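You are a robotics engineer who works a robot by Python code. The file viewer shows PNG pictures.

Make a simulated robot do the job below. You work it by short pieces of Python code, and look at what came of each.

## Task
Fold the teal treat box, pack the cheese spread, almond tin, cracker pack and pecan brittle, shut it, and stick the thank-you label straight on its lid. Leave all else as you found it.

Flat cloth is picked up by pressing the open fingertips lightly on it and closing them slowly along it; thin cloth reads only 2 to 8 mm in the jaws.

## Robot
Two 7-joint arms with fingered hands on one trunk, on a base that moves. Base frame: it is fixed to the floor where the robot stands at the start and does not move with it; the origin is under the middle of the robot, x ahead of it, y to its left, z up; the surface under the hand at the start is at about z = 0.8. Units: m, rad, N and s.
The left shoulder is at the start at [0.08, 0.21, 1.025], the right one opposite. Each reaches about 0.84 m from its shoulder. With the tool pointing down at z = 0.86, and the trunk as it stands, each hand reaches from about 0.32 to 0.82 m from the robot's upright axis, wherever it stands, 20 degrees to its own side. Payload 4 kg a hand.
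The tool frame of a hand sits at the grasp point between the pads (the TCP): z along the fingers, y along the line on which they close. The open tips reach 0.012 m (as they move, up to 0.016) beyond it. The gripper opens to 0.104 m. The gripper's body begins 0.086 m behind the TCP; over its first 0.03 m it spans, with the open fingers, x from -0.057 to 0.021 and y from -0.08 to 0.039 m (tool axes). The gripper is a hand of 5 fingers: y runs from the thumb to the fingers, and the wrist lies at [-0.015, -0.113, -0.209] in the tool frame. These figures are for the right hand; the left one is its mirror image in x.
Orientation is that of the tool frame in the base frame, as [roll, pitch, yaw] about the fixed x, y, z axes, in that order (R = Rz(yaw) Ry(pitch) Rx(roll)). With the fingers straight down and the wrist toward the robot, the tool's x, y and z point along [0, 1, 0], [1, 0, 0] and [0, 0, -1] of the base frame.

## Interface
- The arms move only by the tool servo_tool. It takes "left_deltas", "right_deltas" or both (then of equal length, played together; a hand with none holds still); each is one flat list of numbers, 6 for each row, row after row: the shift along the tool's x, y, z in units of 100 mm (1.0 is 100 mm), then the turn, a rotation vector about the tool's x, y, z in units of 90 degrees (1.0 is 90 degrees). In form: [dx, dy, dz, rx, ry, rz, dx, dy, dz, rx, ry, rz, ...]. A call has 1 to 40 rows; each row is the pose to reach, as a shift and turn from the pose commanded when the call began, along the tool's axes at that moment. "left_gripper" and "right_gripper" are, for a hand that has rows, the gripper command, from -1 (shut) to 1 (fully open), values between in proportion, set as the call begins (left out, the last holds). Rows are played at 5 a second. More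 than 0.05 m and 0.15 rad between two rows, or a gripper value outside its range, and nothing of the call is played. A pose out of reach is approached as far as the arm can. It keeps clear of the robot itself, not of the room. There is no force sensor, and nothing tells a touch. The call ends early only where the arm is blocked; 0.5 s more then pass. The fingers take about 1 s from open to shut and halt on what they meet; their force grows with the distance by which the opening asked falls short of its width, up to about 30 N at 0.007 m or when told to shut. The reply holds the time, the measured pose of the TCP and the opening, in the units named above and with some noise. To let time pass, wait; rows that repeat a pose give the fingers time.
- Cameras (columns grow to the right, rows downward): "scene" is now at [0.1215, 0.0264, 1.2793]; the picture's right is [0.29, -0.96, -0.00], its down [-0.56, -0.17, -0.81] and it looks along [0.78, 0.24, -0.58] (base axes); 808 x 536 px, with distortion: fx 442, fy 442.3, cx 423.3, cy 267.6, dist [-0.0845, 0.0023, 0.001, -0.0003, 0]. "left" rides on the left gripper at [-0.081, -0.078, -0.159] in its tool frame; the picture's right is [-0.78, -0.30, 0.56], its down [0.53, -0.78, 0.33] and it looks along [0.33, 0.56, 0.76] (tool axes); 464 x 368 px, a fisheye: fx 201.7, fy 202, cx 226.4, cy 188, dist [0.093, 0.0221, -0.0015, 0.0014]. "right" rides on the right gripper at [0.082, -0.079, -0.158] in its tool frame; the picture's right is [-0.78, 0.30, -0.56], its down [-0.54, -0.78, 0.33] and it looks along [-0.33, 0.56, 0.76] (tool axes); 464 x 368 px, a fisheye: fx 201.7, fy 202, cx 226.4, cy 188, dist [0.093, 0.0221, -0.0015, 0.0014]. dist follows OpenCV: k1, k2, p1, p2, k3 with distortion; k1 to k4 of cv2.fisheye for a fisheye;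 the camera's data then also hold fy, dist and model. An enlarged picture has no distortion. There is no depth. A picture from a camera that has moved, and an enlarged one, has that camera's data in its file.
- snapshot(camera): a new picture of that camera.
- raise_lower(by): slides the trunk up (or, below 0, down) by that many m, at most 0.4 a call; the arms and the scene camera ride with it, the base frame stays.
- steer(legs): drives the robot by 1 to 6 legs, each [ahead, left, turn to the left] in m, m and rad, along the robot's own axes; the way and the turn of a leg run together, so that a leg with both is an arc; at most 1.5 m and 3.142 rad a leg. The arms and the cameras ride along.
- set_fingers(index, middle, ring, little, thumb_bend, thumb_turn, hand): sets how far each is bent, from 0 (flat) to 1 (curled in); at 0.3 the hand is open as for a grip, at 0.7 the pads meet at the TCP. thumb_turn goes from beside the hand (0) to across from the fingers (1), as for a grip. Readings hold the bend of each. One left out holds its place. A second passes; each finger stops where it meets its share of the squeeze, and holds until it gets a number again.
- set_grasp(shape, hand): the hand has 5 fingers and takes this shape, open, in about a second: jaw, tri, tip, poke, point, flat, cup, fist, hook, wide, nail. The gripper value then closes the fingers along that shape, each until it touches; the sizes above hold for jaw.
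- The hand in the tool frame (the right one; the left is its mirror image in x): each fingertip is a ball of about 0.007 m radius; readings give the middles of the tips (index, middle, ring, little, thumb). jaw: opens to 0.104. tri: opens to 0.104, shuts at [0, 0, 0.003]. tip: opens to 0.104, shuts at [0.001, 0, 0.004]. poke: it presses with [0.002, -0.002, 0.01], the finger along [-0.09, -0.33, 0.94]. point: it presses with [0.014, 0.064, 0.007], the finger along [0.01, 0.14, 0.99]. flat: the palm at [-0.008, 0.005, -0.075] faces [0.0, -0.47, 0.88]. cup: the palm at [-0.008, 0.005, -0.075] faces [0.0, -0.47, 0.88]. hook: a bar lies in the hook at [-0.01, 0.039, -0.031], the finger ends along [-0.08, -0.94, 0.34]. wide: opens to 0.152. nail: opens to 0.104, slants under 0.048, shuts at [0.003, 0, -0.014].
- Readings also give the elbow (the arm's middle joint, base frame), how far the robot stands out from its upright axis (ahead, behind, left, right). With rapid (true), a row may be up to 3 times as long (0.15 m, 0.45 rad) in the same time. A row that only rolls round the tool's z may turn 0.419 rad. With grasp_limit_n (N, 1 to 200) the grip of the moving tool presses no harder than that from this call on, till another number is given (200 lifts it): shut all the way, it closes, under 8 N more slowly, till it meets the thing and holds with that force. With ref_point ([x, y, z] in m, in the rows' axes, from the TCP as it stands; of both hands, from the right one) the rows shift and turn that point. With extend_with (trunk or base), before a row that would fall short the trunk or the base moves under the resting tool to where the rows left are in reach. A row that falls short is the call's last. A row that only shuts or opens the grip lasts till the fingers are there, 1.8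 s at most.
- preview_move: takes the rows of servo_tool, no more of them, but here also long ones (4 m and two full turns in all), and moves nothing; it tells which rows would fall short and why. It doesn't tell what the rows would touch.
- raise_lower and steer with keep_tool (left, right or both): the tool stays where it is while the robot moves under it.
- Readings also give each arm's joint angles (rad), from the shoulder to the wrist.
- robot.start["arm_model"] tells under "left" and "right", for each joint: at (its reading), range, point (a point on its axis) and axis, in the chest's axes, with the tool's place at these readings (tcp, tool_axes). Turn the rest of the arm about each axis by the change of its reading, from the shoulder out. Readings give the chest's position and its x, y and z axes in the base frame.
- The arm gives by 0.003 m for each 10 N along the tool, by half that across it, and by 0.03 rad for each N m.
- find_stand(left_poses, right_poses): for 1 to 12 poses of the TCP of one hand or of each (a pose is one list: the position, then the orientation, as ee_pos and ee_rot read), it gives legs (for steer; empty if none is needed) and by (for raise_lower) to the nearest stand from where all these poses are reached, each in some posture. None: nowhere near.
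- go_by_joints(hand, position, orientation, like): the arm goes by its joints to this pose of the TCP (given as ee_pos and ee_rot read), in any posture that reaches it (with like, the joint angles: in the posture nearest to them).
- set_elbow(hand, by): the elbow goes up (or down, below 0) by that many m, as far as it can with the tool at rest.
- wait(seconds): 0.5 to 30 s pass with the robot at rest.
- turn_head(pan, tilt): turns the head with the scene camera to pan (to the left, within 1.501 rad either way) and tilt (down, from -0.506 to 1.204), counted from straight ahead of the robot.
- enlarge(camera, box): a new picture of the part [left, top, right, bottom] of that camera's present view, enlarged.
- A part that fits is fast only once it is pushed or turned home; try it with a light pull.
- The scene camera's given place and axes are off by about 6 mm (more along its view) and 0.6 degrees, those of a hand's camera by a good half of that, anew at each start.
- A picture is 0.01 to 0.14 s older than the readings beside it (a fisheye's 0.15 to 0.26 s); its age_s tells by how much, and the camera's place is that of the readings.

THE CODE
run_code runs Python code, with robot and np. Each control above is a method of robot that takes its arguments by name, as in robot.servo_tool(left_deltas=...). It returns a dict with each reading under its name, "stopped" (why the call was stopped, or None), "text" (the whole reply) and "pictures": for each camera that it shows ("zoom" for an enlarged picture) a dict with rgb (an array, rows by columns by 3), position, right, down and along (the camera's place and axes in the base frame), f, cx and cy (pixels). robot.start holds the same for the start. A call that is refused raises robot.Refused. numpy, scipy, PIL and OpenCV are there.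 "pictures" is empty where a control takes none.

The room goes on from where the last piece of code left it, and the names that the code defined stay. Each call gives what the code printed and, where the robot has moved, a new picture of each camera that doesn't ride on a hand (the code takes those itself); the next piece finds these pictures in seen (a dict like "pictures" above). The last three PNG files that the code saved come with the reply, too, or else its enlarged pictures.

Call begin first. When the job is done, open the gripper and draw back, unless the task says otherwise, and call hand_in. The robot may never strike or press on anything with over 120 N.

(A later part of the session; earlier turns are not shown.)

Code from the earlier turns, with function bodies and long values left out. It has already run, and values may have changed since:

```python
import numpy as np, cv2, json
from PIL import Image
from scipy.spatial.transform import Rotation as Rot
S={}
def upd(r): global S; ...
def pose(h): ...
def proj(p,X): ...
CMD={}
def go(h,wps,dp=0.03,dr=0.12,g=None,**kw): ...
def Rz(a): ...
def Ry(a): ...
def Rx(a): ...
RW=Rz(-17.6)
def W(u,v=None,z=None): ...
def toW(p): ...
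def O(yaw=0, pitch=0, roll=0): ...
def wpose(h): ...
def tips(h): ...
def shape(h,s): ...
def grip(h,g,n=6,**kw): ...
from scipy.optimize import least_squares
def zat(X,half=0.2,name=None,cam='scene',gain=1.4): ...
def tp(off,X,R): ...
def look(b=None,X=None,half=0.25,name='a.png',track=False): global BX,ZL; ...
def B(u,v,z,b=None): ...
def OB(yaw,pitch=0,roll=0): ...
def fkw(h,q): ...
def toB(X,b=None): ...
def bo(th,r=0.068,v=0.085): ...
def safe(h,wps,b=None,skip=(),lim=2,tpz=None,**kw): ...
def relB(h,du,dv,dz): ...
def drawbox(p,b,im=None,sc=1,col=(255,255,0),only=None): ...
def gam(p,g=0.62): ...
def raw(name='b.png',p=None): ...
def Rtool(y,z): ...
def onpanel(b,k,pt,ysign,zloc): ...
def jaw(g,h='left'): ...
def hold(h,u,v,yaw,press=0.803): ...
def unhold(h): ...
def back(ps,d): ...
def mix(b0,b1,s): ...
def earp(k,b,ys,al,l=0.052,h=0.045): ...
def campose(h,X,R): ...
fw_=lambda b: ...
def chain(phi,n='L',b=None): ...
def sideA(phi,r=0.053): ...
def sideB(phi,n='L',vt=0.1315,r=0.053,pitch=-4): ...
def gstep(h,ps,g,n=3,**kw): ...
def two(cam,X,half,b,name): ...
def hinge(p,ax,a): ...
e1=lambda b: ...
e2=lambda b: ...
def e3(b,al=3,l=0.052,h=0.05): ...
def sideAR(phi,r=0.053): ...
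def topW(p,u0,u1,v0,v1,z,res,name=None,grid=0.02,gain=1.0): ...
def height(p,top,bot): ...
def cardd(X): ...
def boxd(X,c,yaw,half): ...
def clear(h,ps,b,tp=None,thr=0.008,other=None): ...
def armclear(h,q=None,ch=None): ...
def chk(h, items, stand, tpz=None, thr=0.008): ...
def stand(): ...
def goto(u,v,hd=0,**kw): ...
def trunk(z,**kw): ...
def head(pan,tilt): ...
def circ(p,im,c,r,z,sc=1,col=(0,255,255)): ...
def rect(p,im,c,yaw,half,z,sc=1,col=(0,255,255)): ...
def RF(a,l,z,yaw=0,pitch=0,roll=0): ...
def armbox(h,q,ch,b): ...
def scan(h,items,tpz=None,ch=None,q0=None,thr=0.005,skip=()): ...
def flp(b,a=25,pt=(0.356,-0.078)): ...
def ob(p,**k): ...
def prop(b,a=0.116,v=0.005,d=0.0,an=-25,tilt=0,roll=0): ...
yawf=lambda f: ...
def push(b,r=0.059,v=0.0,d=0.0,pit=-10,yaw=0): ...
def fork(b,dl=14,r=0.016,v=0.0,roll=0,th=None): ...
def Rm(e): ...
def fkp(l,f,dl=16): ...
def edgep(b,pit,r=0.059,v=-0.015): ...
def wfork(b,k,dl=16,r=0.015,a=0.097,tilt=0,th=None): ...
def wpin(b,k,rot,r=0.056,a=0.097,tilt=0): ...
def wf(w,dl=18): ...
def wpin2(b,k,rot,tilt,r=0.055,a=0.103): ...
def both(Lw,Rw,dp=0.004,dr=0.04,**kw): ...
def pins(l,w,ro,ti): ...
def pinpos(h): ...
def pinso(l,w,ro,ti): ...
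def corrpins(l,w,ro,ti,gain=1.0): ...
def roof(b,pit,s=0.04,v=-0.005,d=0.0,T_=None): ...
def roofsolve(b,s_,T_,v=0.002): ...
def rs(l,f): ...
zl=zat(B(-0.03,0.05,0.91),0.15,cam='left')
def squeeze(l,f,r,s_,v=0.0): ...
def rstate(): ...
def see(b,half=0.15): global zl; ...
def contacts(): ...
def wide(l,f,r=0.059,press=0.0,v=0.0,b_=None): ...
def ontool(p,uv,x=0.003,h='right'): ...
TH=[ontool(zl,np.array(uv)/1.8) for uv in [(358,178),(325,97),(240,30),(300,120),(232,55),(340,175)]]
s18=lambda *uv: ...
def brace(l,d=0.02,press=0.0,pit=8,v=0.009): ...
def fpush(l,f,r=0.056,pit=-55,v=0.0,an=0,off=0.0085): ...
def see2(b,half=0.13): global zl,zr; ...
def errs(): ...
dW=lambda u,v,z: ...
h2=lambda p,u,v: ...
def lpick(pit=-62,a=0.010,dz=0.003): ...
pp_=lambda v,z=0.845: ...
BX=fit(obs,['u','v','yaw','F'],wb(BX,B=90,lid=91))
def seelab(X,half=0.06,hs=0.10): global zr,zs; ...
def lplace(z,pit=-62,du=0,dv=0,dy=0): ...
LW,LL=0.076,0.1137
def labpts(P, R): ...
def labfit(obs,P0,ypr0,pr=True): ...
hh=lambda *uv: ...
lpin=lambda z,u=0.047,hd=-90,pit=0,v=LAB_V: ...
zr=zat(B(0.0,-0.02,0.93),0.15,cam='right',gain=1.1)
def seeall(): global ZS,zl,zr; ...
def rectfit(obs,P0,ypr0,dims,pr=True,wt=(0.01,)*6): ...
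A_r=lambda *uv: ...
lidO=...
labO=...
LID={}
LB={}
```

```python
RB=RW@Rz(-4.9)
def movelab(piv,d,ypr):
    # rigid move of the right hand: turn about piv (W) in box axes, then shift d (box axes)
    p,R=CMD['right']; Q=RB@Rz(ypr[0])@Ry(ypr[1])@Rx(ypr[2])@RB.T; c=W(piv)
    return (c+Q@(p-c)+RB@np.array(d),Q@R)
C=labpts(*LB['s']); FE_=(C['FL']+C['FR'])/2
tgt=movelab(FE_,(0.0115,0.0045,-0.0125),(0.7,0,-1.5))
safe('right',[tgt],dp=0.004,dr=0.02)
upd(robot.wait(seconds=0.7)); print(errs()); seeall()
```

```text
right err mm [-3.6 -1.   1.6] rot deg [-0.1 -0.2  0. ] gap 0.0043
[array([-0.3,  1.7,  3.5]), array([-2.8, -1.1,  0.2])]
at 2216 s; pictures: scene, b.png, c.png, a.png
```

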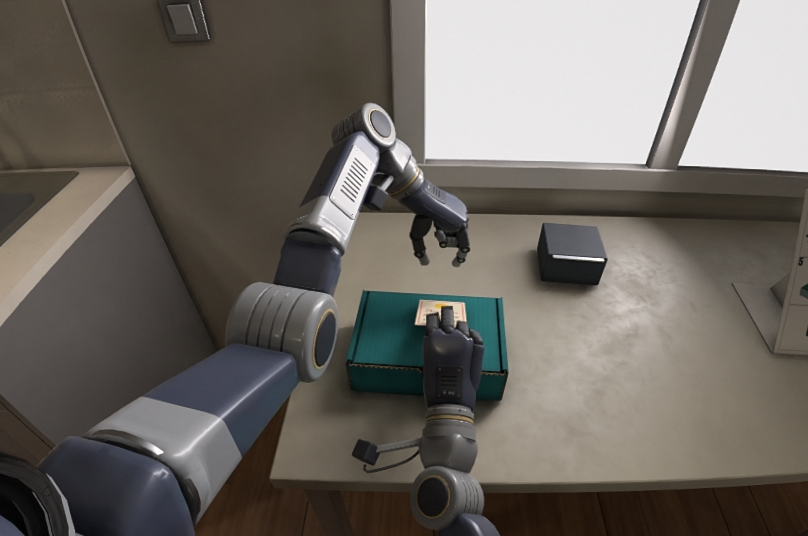

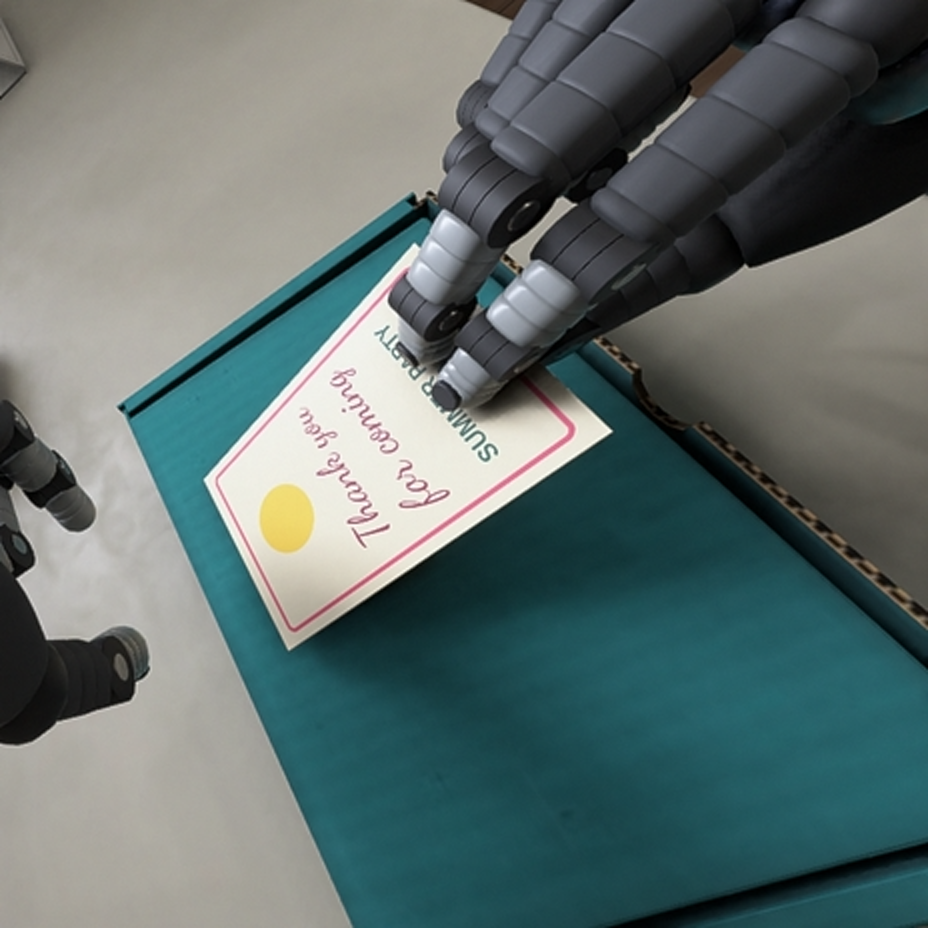

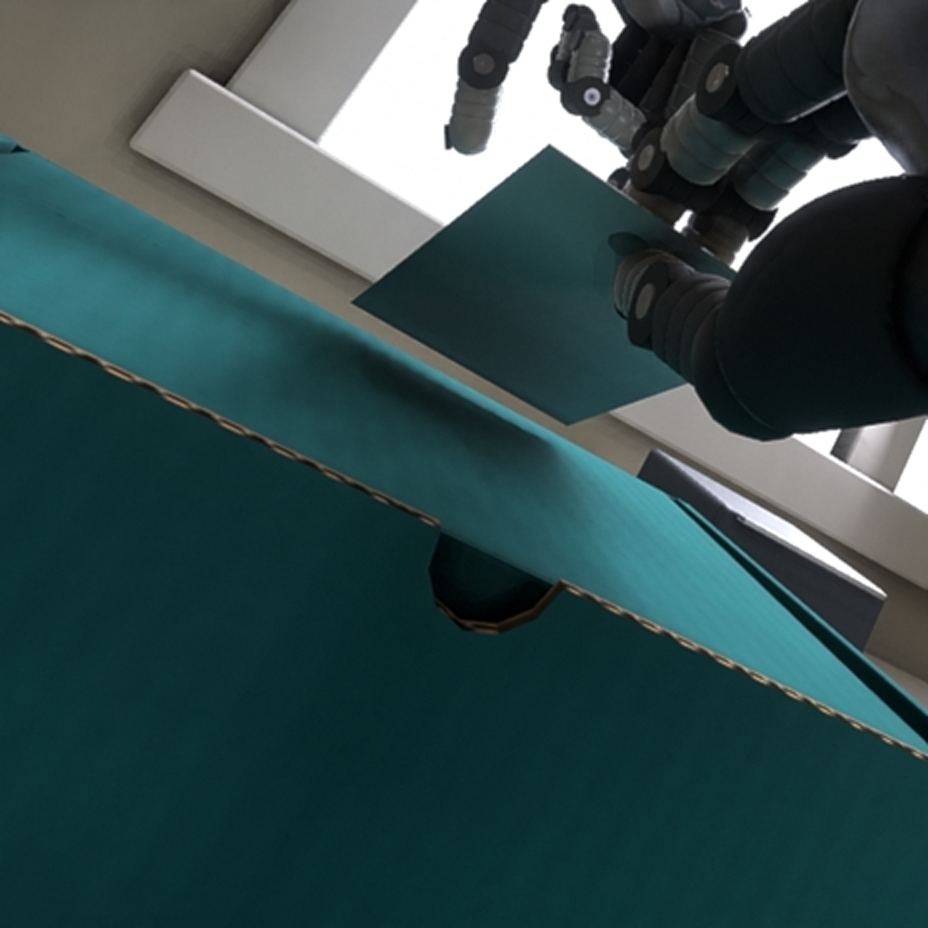

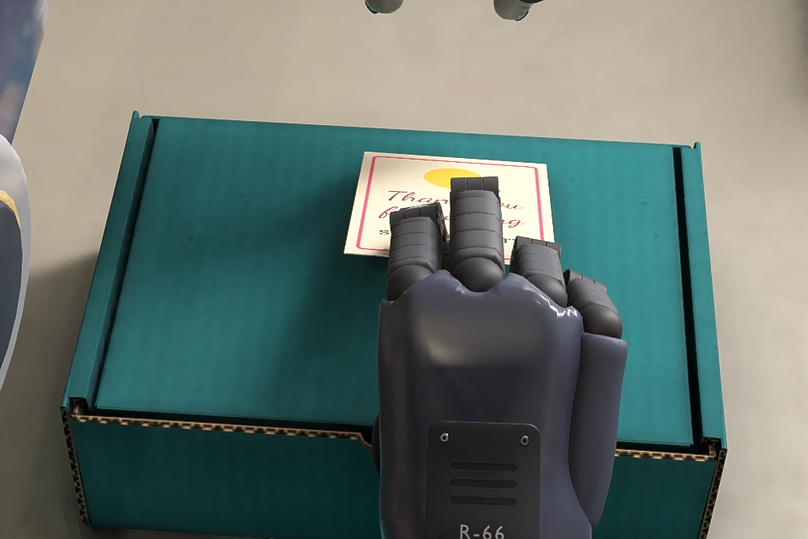

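```python
lidO={'s':[(ZS,k,uv) for _,k,uv in lidO['s']],'l':[(zl,k,uv) for _,k,uv in lidO['l']]}
labO={'s':[(ZS,'FL',A_r(364,152)),(ZS,'FR',A_r(547,164)),(ZS,'NL',A_r(344,253)),(ZS,'FR-NR',A_r(553,235))],
 'l':[(zl,'FL',hh(289,651)),(zl,'FR',hh(204,481)),(zl,'NL',hh(612,430)),(zl,'NR',hh(415,243))],
 'r':[(zr,'FL',hh(351,302)),(zr,'FR',hh(567,425)),(zr,'NL',hh(550,144)),(zr,'FR-NR',hh(680,385)),(zr,'NL-NR',hh(680,232))]}
def meas(keys='sl',tilt=27):
    for k in keys:
        LID[k]=rectfit(lidO[k],B(0.002,0,0.880),[BX['yaw'],-1,0],(0.149,0.220),pr=False,wt=(0.01,0.01,0.01,0.01,0.3,1))
        LB[k]=rectfit(labO[k],B(0,-0.02,0.91),[BX['yaw'],tilt,0],(LL,LW))
        Q=LID[k][1].T@LB[k][1]; print(k,'rel ypr',Rot.from_matrix(Q).as_euler('ZYX',degrees=True).round(1),{n:(LID[k][1].T@(x-LID[k][0])).round(4) for n,x in labpts(*LB[k]).items()})
meas()
rectfit(labO['r'],B(0,-0.02,0.91),[BX['yaw'],27,0],(LL,LW)); print(toB(toW(pose('right')[0])))
print(np.round(TH,3))
```

```text
centre [ 0.0971 -0.0046  0.9134] ypr [-4.7 27.2  0.8] res [ 0.5 -0.  -0.6  0.1 -0.4  0.   0.5]
s rel ypr [ 0.1 28.3  1. ] {'NL': array([-0.0444,  0.0196,  0.0607]), 'NR': array([-0.045 , -0.0564,  0.0595]), 'FR': array([ 0.0551, -0.0563,  0.0055]), 'FL': array([0.0556, 0.0197, 0.0067])}
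  centre [ 0.0971 -0.0013  0.9141] ypr [-4.3 27.2  1.7] res [-0.1  0.2  0.1 -0.4  0.1 -0.1 -0.2  0.2]
l rel ypr [ 0.6 28.4  1.1] {'NL': array([-0.046 ,  0.0173,  0.0588]), 'NR': array([-0.0458, -0.0587,  0.0576]), 'FR': array([ 0.0542, -0.0576,  0.0035]), 'FL': array([0.054 , 0.0184, 0.0047])}
  centre [ 0.0952 -0.0068  0.9139] ypr [-4.2 27.5  0.9] res [-0.1 -0.   0.2  0.1  0.1 -0.1  0.2 -0.2]
[[-0.0363 -0.017   0.9326]]
[[ 0.003 -0.034  0.003]
 [ 0.003 -0.043 -0.019]
 [ 0.003 -0.036 -0.05 ]
 [ 0.003 -0.032 -0.022]
 [ 0.003 -0.029 -0.049]
 [ 0.003 -0.03  -0.002]]
at 2216 s; pictures: none, as the robot has not moved
```

```python
C=labpts(*LB['s']); FE_=(C['FL']+C['FR'])/2
t0=movelab(FE_,(0.001,-0.001,-0.005),(-0.3,0,-1.0))
arc=lambda th:(t0[0]+RB@np.array([-(np.cos(np.radians(th))-np.cos(np.radians(28.3)))*0.099,0,(np.sin(np.radians(th))-np.sin(np.radians(28.3)))*0.099]),t0[1])
go('right',[t0,arc(25),arc(22)],dp=0.002,dr=0.02)
upd(robot.wait(seconds=0.5)); print(errs(),S['right_fingertips']); seeall()
```

```text
right err mm [-2.6 -1.7  2.8] rot deg [-0.  -0.2 -0.1] gap 0.0043
[array([-0.3,  1.7,  3.5]), array([-2.6, -1.8,  2.9])] [[0.0079, 0.0057, 0.0022], [-0.0089, 0.0058, 0.0024], [-0.0254, -0.0041, -0.0651], [-0.0372, -0.0047, -0.071], [0.0, -0.0037, 0.0014]]
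at 2219 s; pictures: scene, b.png, c.png, a.png
```

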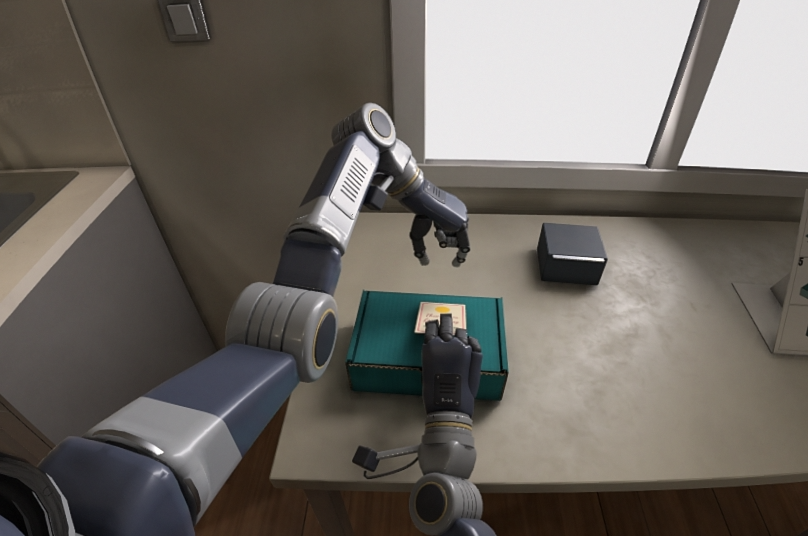

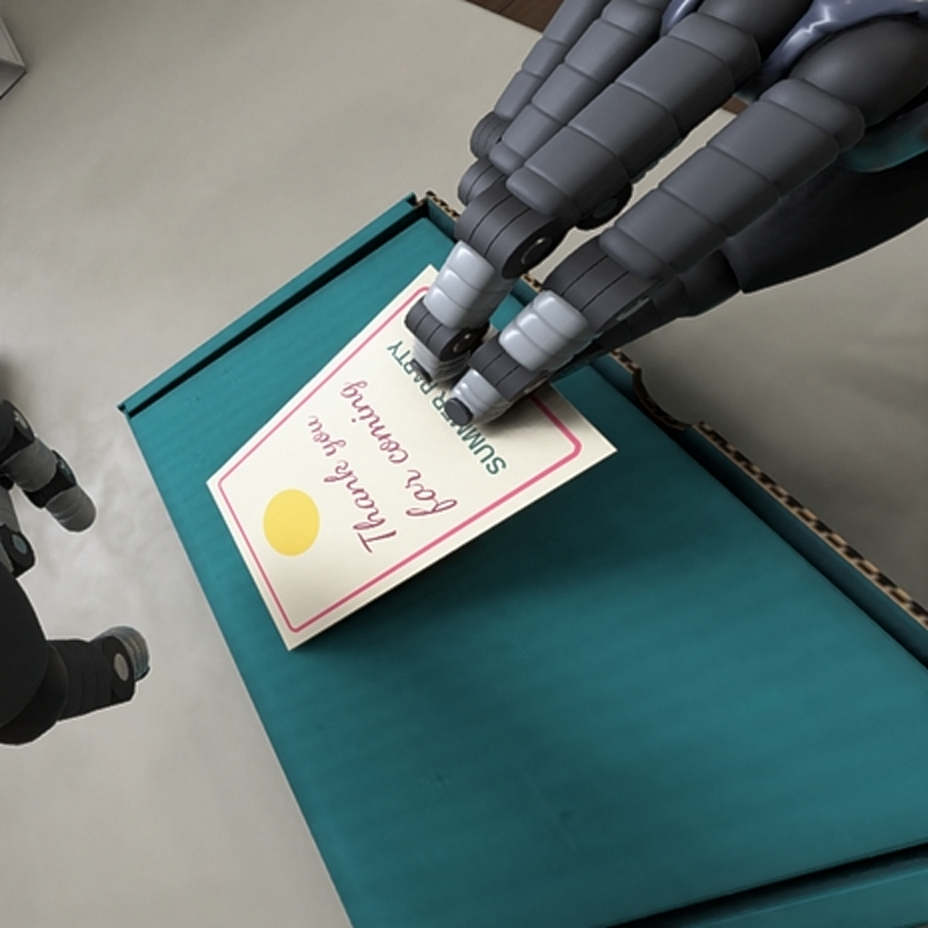

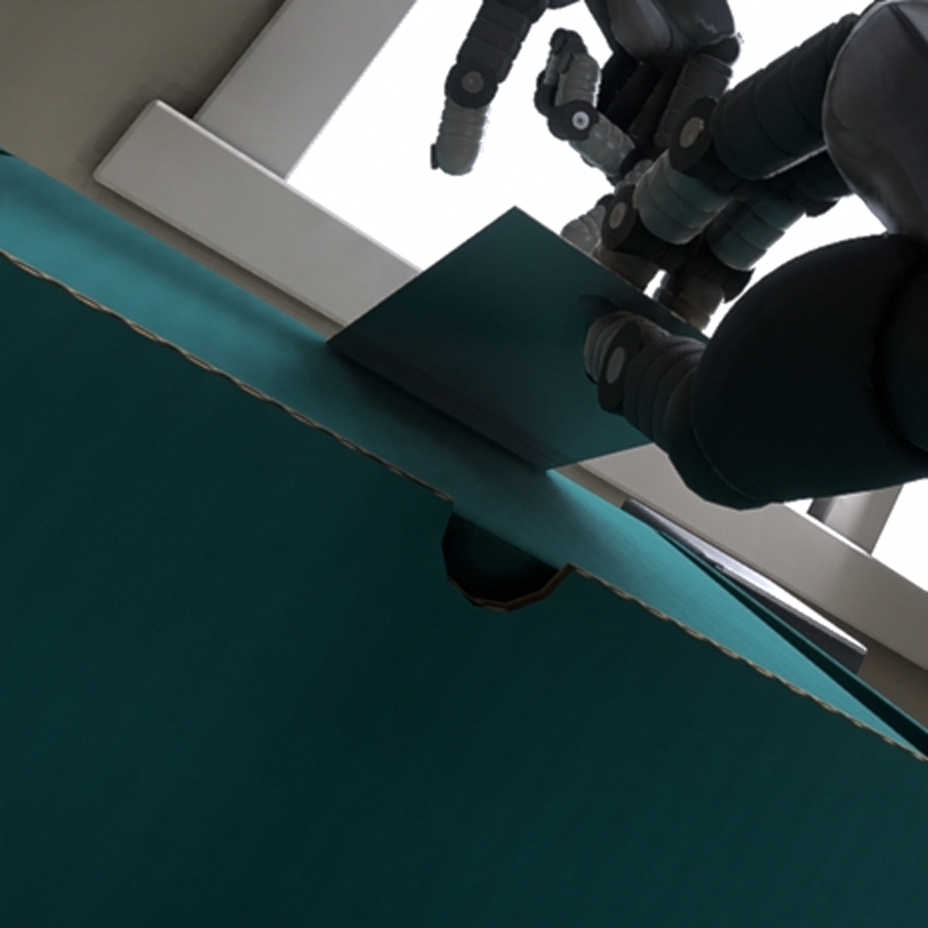

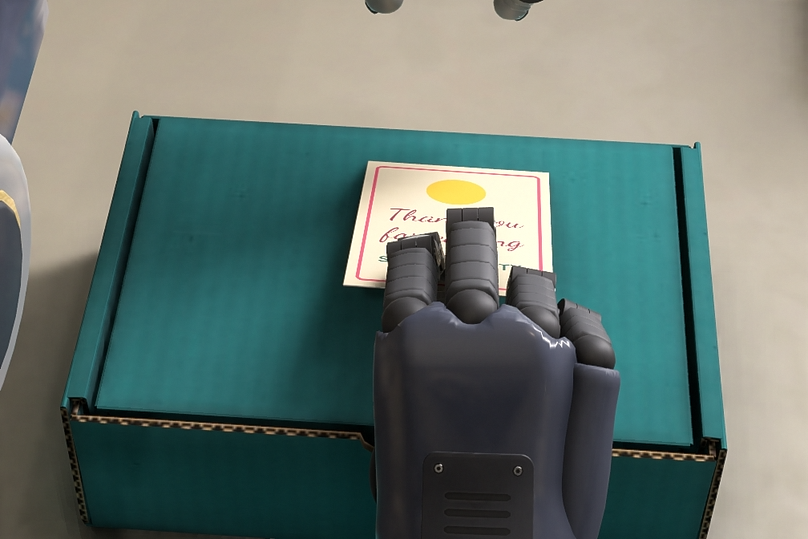

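```python
go('right',[arc(19),arc(16),arc(14.5)],dp=0.002,dr=0.02)
upd(robot.wait(seconds=0.5)); print(errs(),S['right_fingertips'],toB(tips('right')).round(4)); seeall()
```

```text
right err mm [-2.5  0.4  1.7] rot deg [-0.  -0.2 -0.1] gap 0.0041
[array([-0.3,  1.7,  3.5]), array([-2.3,  0.4,  1.9])] [[0.0079, 0.0058, 0.0038], [-0.0089, 0.0058, 0.0024], [-0.0254, -0.0041, -0.0651], [-0.0372, -0.0047, -0.071], [0.0, -0.0037, 0.0014]] [[-0.0381 -0.0072  0.9109]
 [-0.0393 -0.024   0.9121]
 [-0.1061 -0.0402  0.9264]
 [-0.1118 -0.052   0.9284]
 [-0.0435 -0.0155  0.9031]]
at 2222 s; pictures: scene, b.png, c.png, a.png
```

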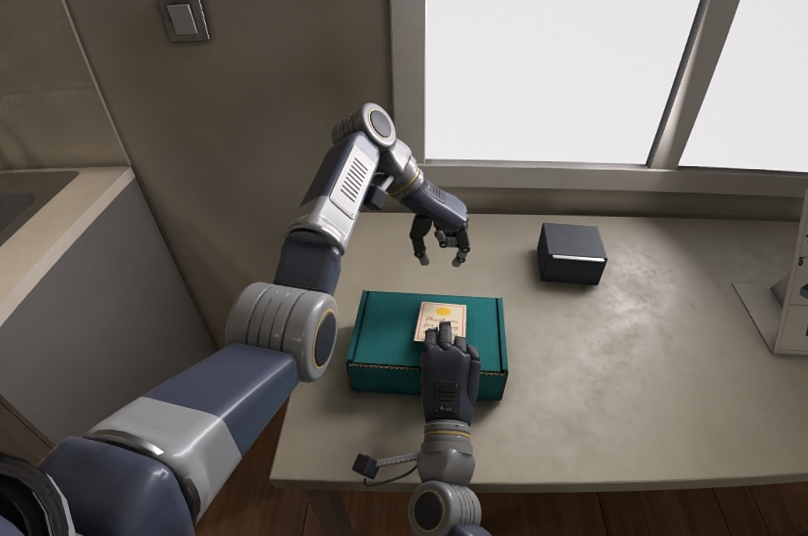

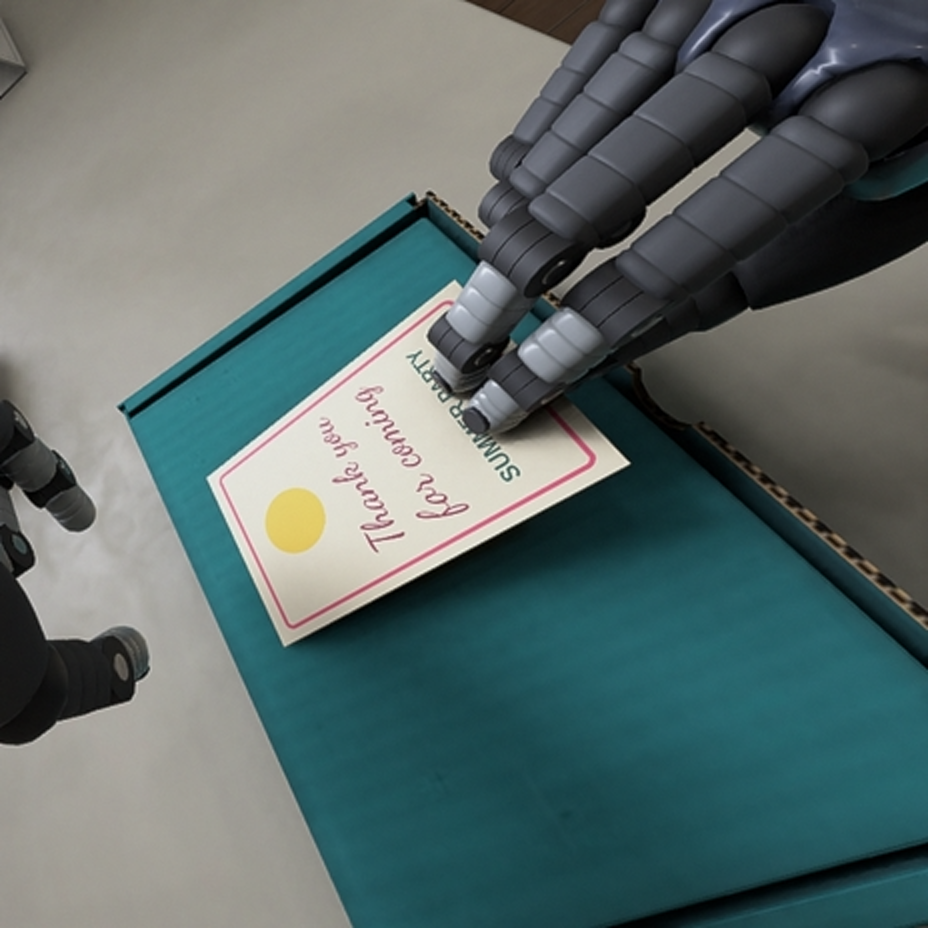

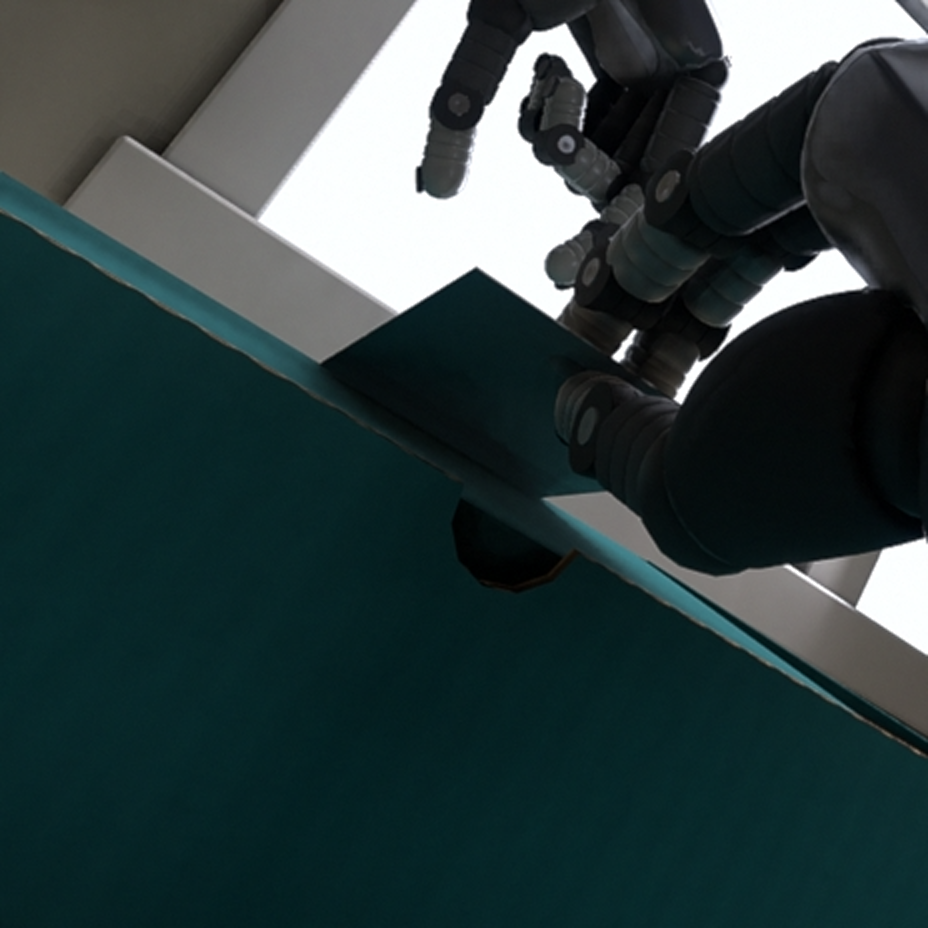

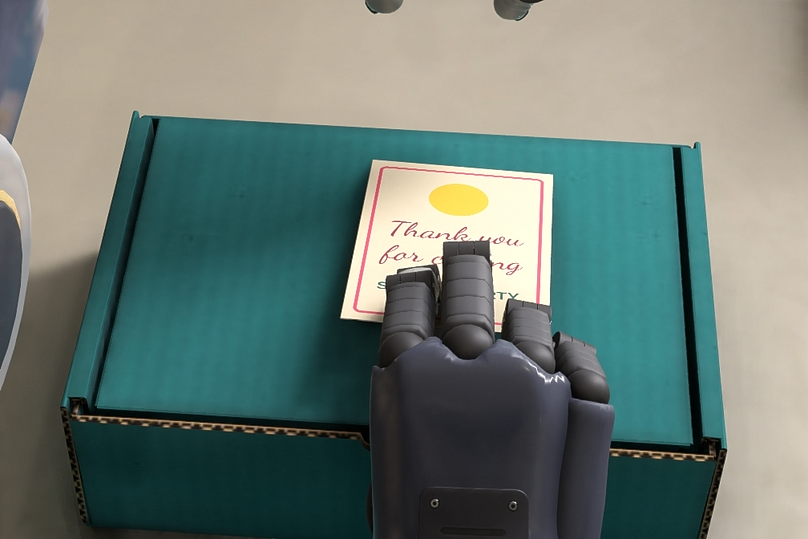

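```python
lidO={'s':[(ZS,k,uv) for _,k,uv in lidO['s']],'l':[(zl,k,uv) for _,k,uv in lidO['l']]}
labO={'s':[(ZS,'FL',A_r(373,160)),(ZS,'FR',A_r(553,175)),(ZS,'NL',A_r(341,318)),(ZS,'FR-NR',A_r(550,295))],
 'l':[(zl,'FL',hh(285,647)),(zl,'FR',hh(206,477)),(zl,'NL',hh(631,463)),(zl,'NR',hh(456,280))]}
meas(tilt=15)
```

```text
centre [ 0.0949 -0.0057  0.8947] ypr [-6.8 15.2  0.2] res [-0.  0.  0.  0.  0. -0. -0.]
s rel ypr [-2.1 16.4  0.3] {'NL': array([-0.0502,  0.0204,  0.0307]), 'NR': array([-0.0531, -0.0555,  0.0303]), 'FR': array([ 0.0559, -0.0596, -0.0019]), 'FL': array([ 0.0588,  0.0164, -0.0014])}
  centre [ 0.0937 -0.0022  0.8966] ypr [-6.8 14.9  0.1] res [-0.1 -0.2  0.1  0.1  0.2  0.1 -0.2  0.1]
l rel ypr [-1.7 16.  -0.6] {'NL': array([-0.0532,  0.0181,  0.0291]), 'NR': array([-0.0553, -0.0579,  0.0298]), 'FR': array([ 0.054 , -0.0612, -0.0016]), 'FL': array([ 0.0561,  0.0147, -0.0023])}
at 2222 s; pictures: none, as the robot has not moved
```

```python
tgt=movelab(LB['s'][0],(0.0,0.0005,0.0),(2.0,0,0))
go('right',[tgt],dp=0.001,dr=0.008); upd(robot.wait(seconds=0.5)); print(errs()); seeall()
```

```text
right err mm [-2.6 -0.1  0.4] rot deg [-0.1 -0.1 -0.1] gap 0.0041
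[array([-0.3,  1.6,  3.5]), array([-2.5,  0.1,  0.8])]
at 2223 s; pictures: scene, b.png, c.png, a.png
```

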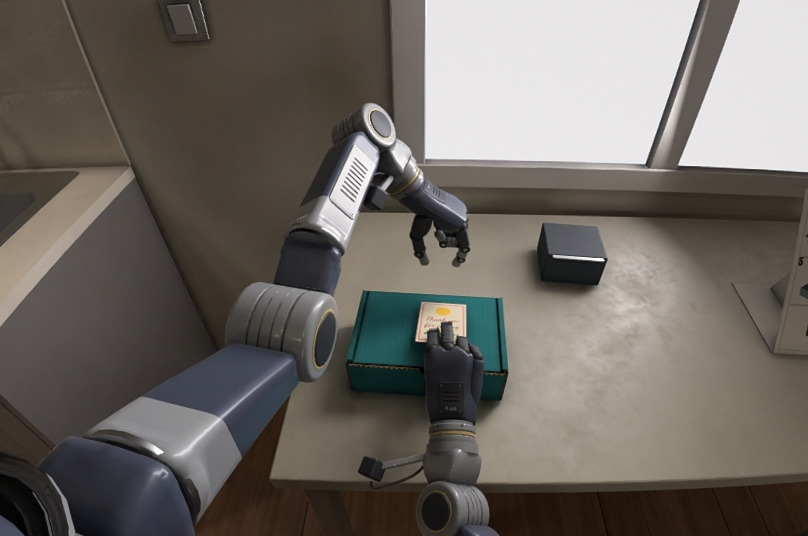

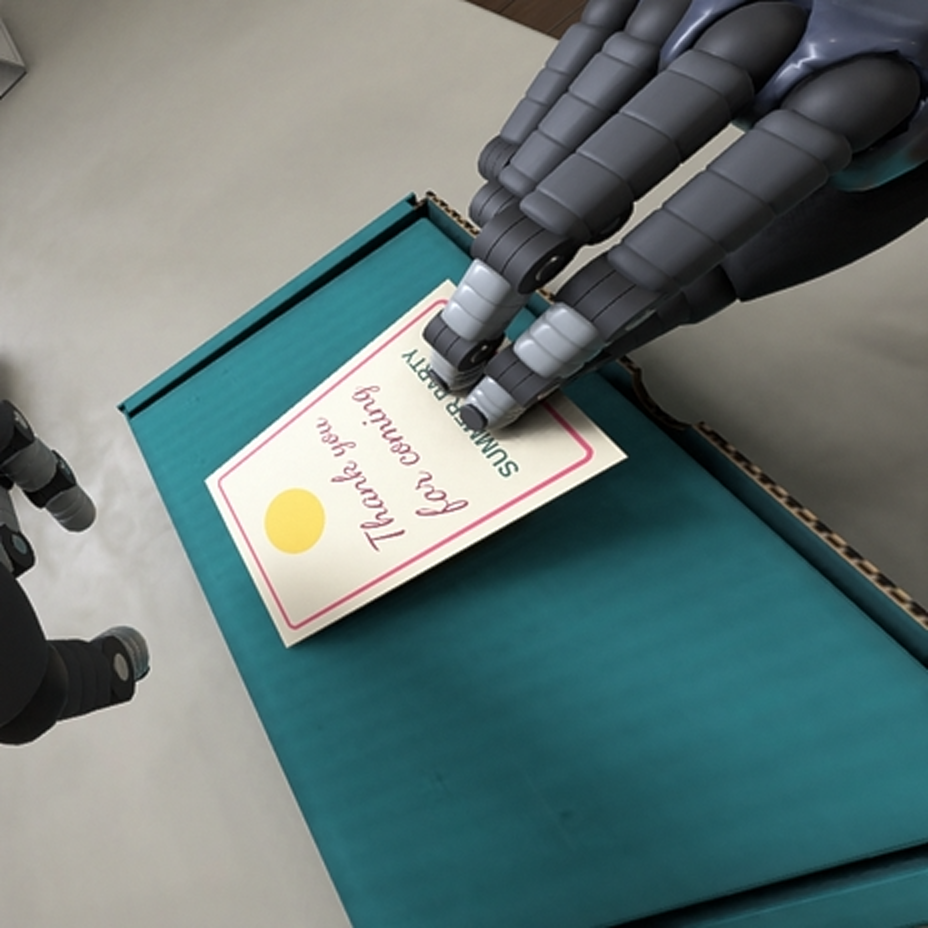

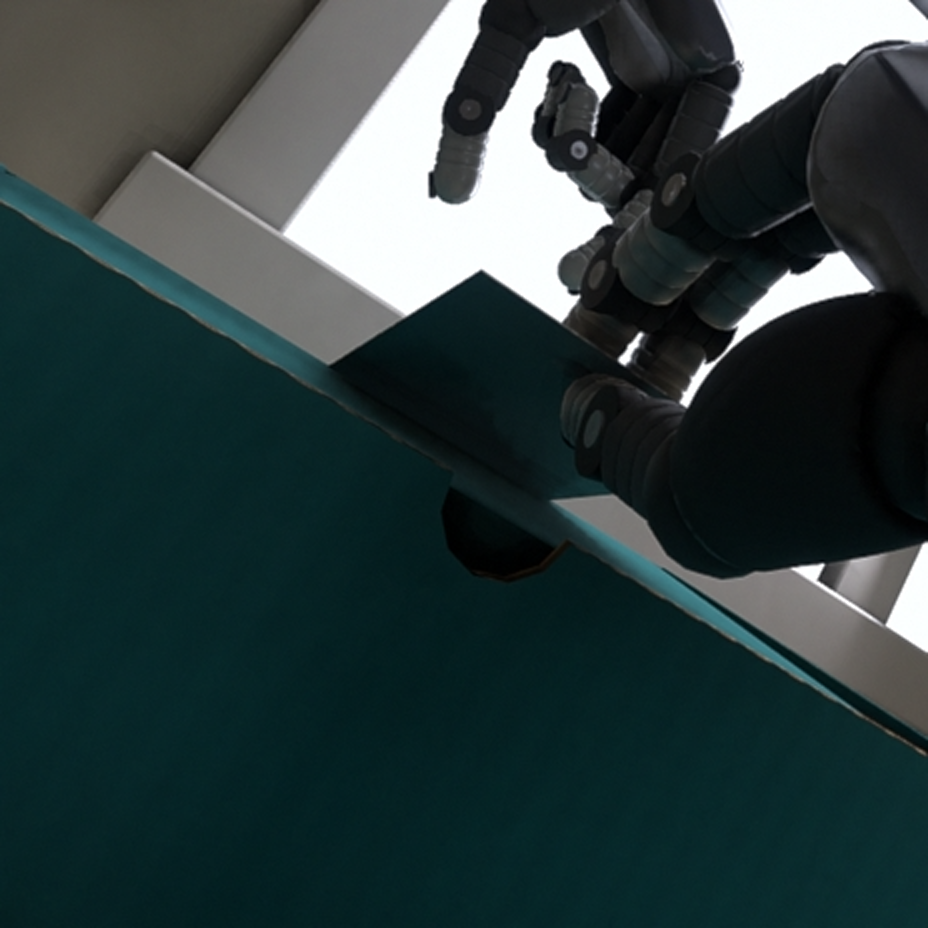

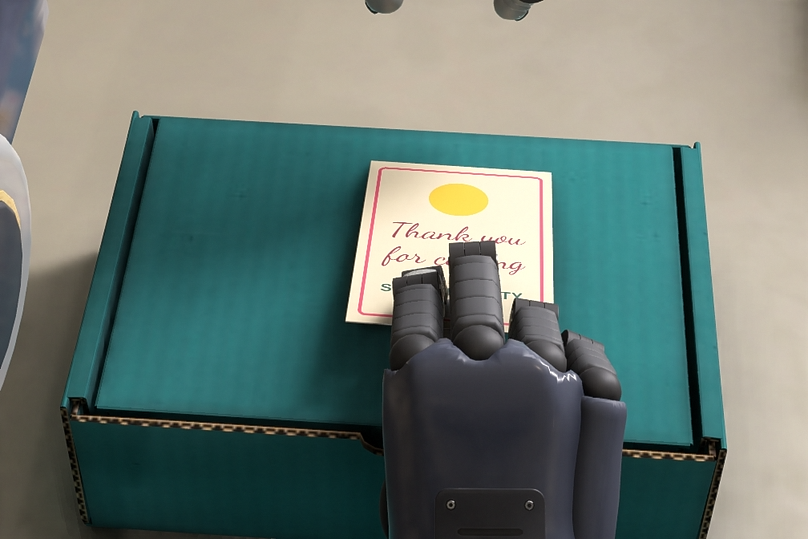

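```python
lidO={'s':[(ZS,k,uv) for _,k,uv in lidO['s']],'l':[(zl,k,uv) for _,k,uv in lidO['l']]}
labO={'s':[(ZS,'FL',A_r(371,161)),(ZS,'FR',A_r(551,172)),(ZS,'NL',A_r(346,321)),(ZS,'FR-NR',A_r(554,295))],
 'l':[(zl,'FL',hh(287,648)),(zl,'FR',hh(204,481)),(zl,'NL',hh(627,457)),(zl,'NR',hh(448,279))]}
meas(tilt=15)
LF_=np.array(S['left_fingertips']); Lm=(LF_[0]+LF_[4])/2
# left camera's offset, from its own fingertips
print('tips seen vs projected',proj(zl,np.array([W(t) for t in tips('left')[[0,4]]]))*2)
Cs=labpts(*LB['s']); Cl=labpts(*LB['l']); FEc=(Cs['FL']+Cs['FR']+Cl['FL']+Cl['FR'])/4; print(FEc,toB(FEc))
def pin(h,s=0.010): return tp(Lm,FEc+Rz(-4.9)@np.array([-s,0,0])+[0,0,h],O(-94.9,0))
safe('left',[pin(0.05),pin(0.022)],dp=0.01); upd(robot.wait(seconds=0.5)); print(errs(),toB(tips('left'))[[0,4]].round(4)); seeall()
```

```text
centre [ 0.0947 -0.0064  0.8952] ypr [-5.3 15.  -0.1] res [-0.2  0.   0.3 -0.   0.2 -0.  -0.2]
s rel ypr [-0.6 16.2  0.1] {'NL': array([-0.0515,  0.0184,  0.0308]), 'NR': array([-0.0524, -0.0575,  0.0306]), 'FR': array([ 0.0568, -0.0588, -0.0011]), 'FL': array([ 0.0577,  0.0172, -0.0009])}
  centre [ 0.0942 -0.0029  0.8965] ypr [-5.5 15.1 -0. ] res [-0.1  0.1  0.1 -0.3  0.1 -0.  -0.2  0.1]
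l rel ypr [-0.4 16.3 -0.6] {'NL': array([-0.0535,  0.0162,  0.0292]), 'NR': array([-0.0538, -0.0598,  0.03  ]), 'FR': array([ 0.0554, -0.0605, -0.0019]), 'FL': array([ 0.0557,  0.0155, -0.0026])}
tips seen vs projected [[ 75.6969 508.7736]
 [123.7516 652.7718]]
[ 0.1491 -0.0098  0.8811] [[ 0.0565 -0.0181  0.8811]]
left err mm [-2.4  1.3 -0.1] rot deg [-0.2 -0.1 -0. ] gap 0.0342
[array([-2.1,  1.5,  0.1]), array([-2.5,  0.1,  0.8])] [[ 0.0442 -0.0425  0.9031]
 [ 0.0444  0.009   0.9033]]
at 2226 s; pictures: scene, b.png, c.png, a.png
```

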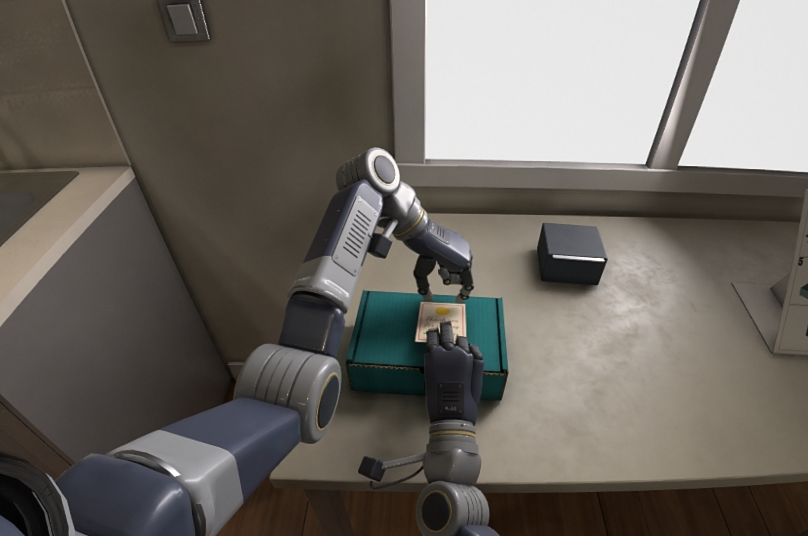

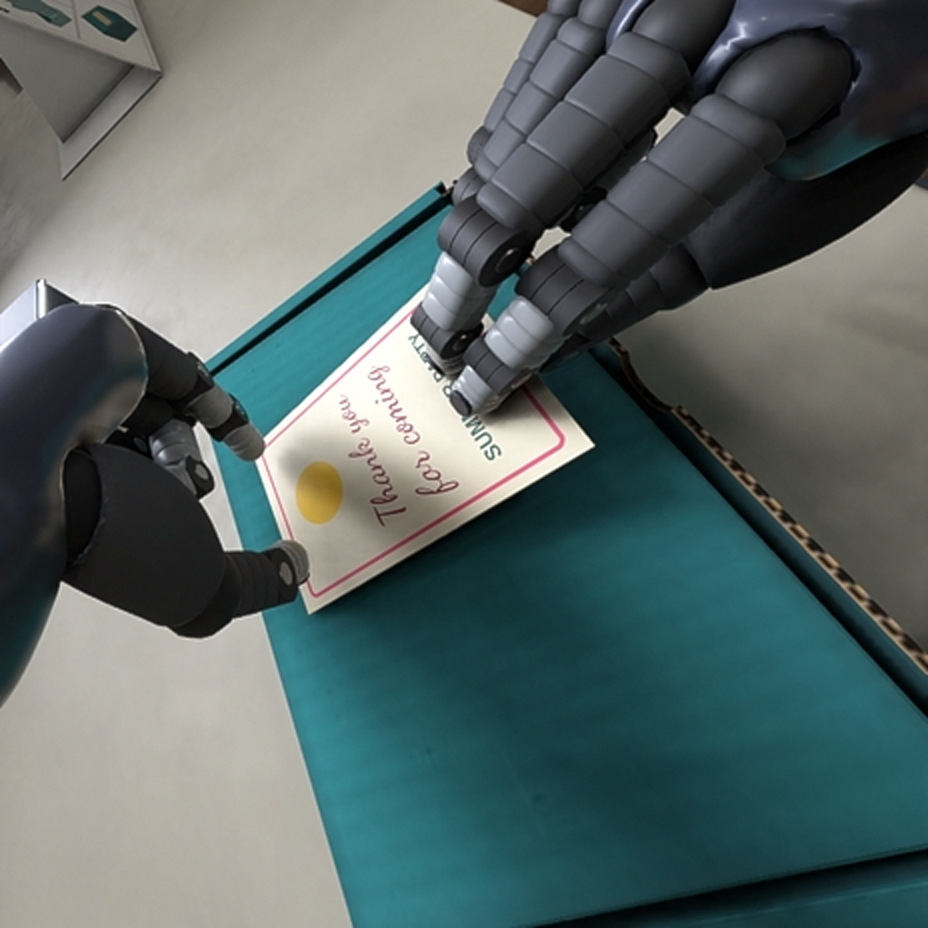

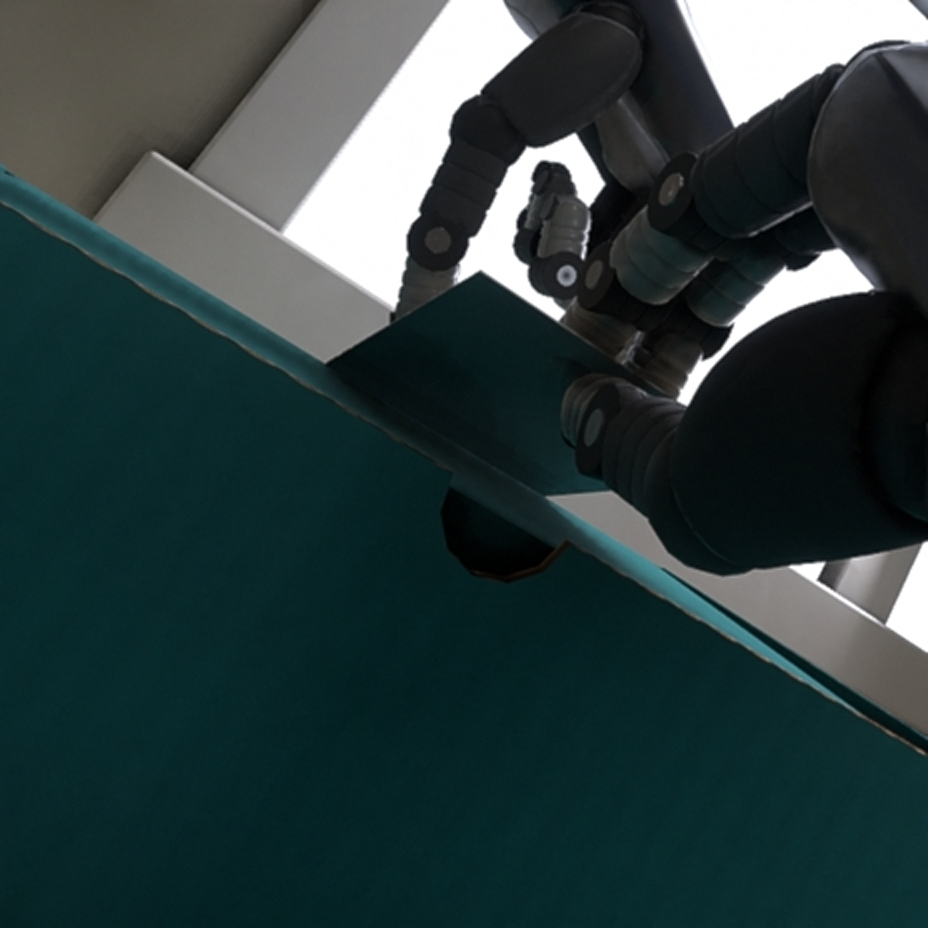

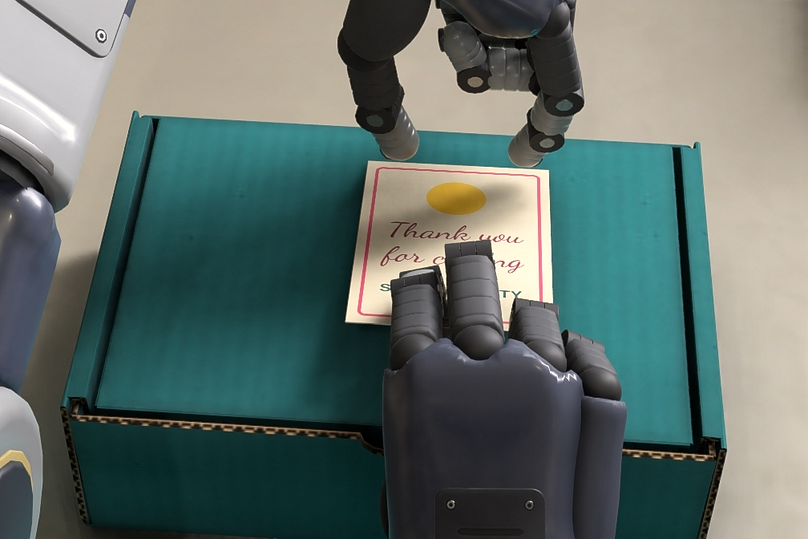

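```python
go('left',[pin(0.012,s=0.008),pin(0.0085,s=0.008)],dp=0.0015); upd(robot.wait(seconds=0.5)); print(errs(),toB(tips('left'))[[0,4]].round(4),S['left_fingertips']); seeall()
```

```text
left err mm [-1.6 -0.9  2.4] rot deg [-0.3 -0.1 -0. ] gap 0.0339
[array([-1.4, -0.7,  2.2]), array([-2.6,  0.1,  0.7])] [[ 0.0476 -0.0447  0.8924]
 [ 0.0473  0.0068  0.8919]] [[0.0, 0.0249, 0.0031], [0.0097, -0.0042, -0.0475], [0.025, -0.0068, -0.0552], [0.0359, -0.008, -0.0612], [-0.0003, -0.0266, 0.0034]]
at 2228 s; pictures: scene, b.png, c.png, a.png
```

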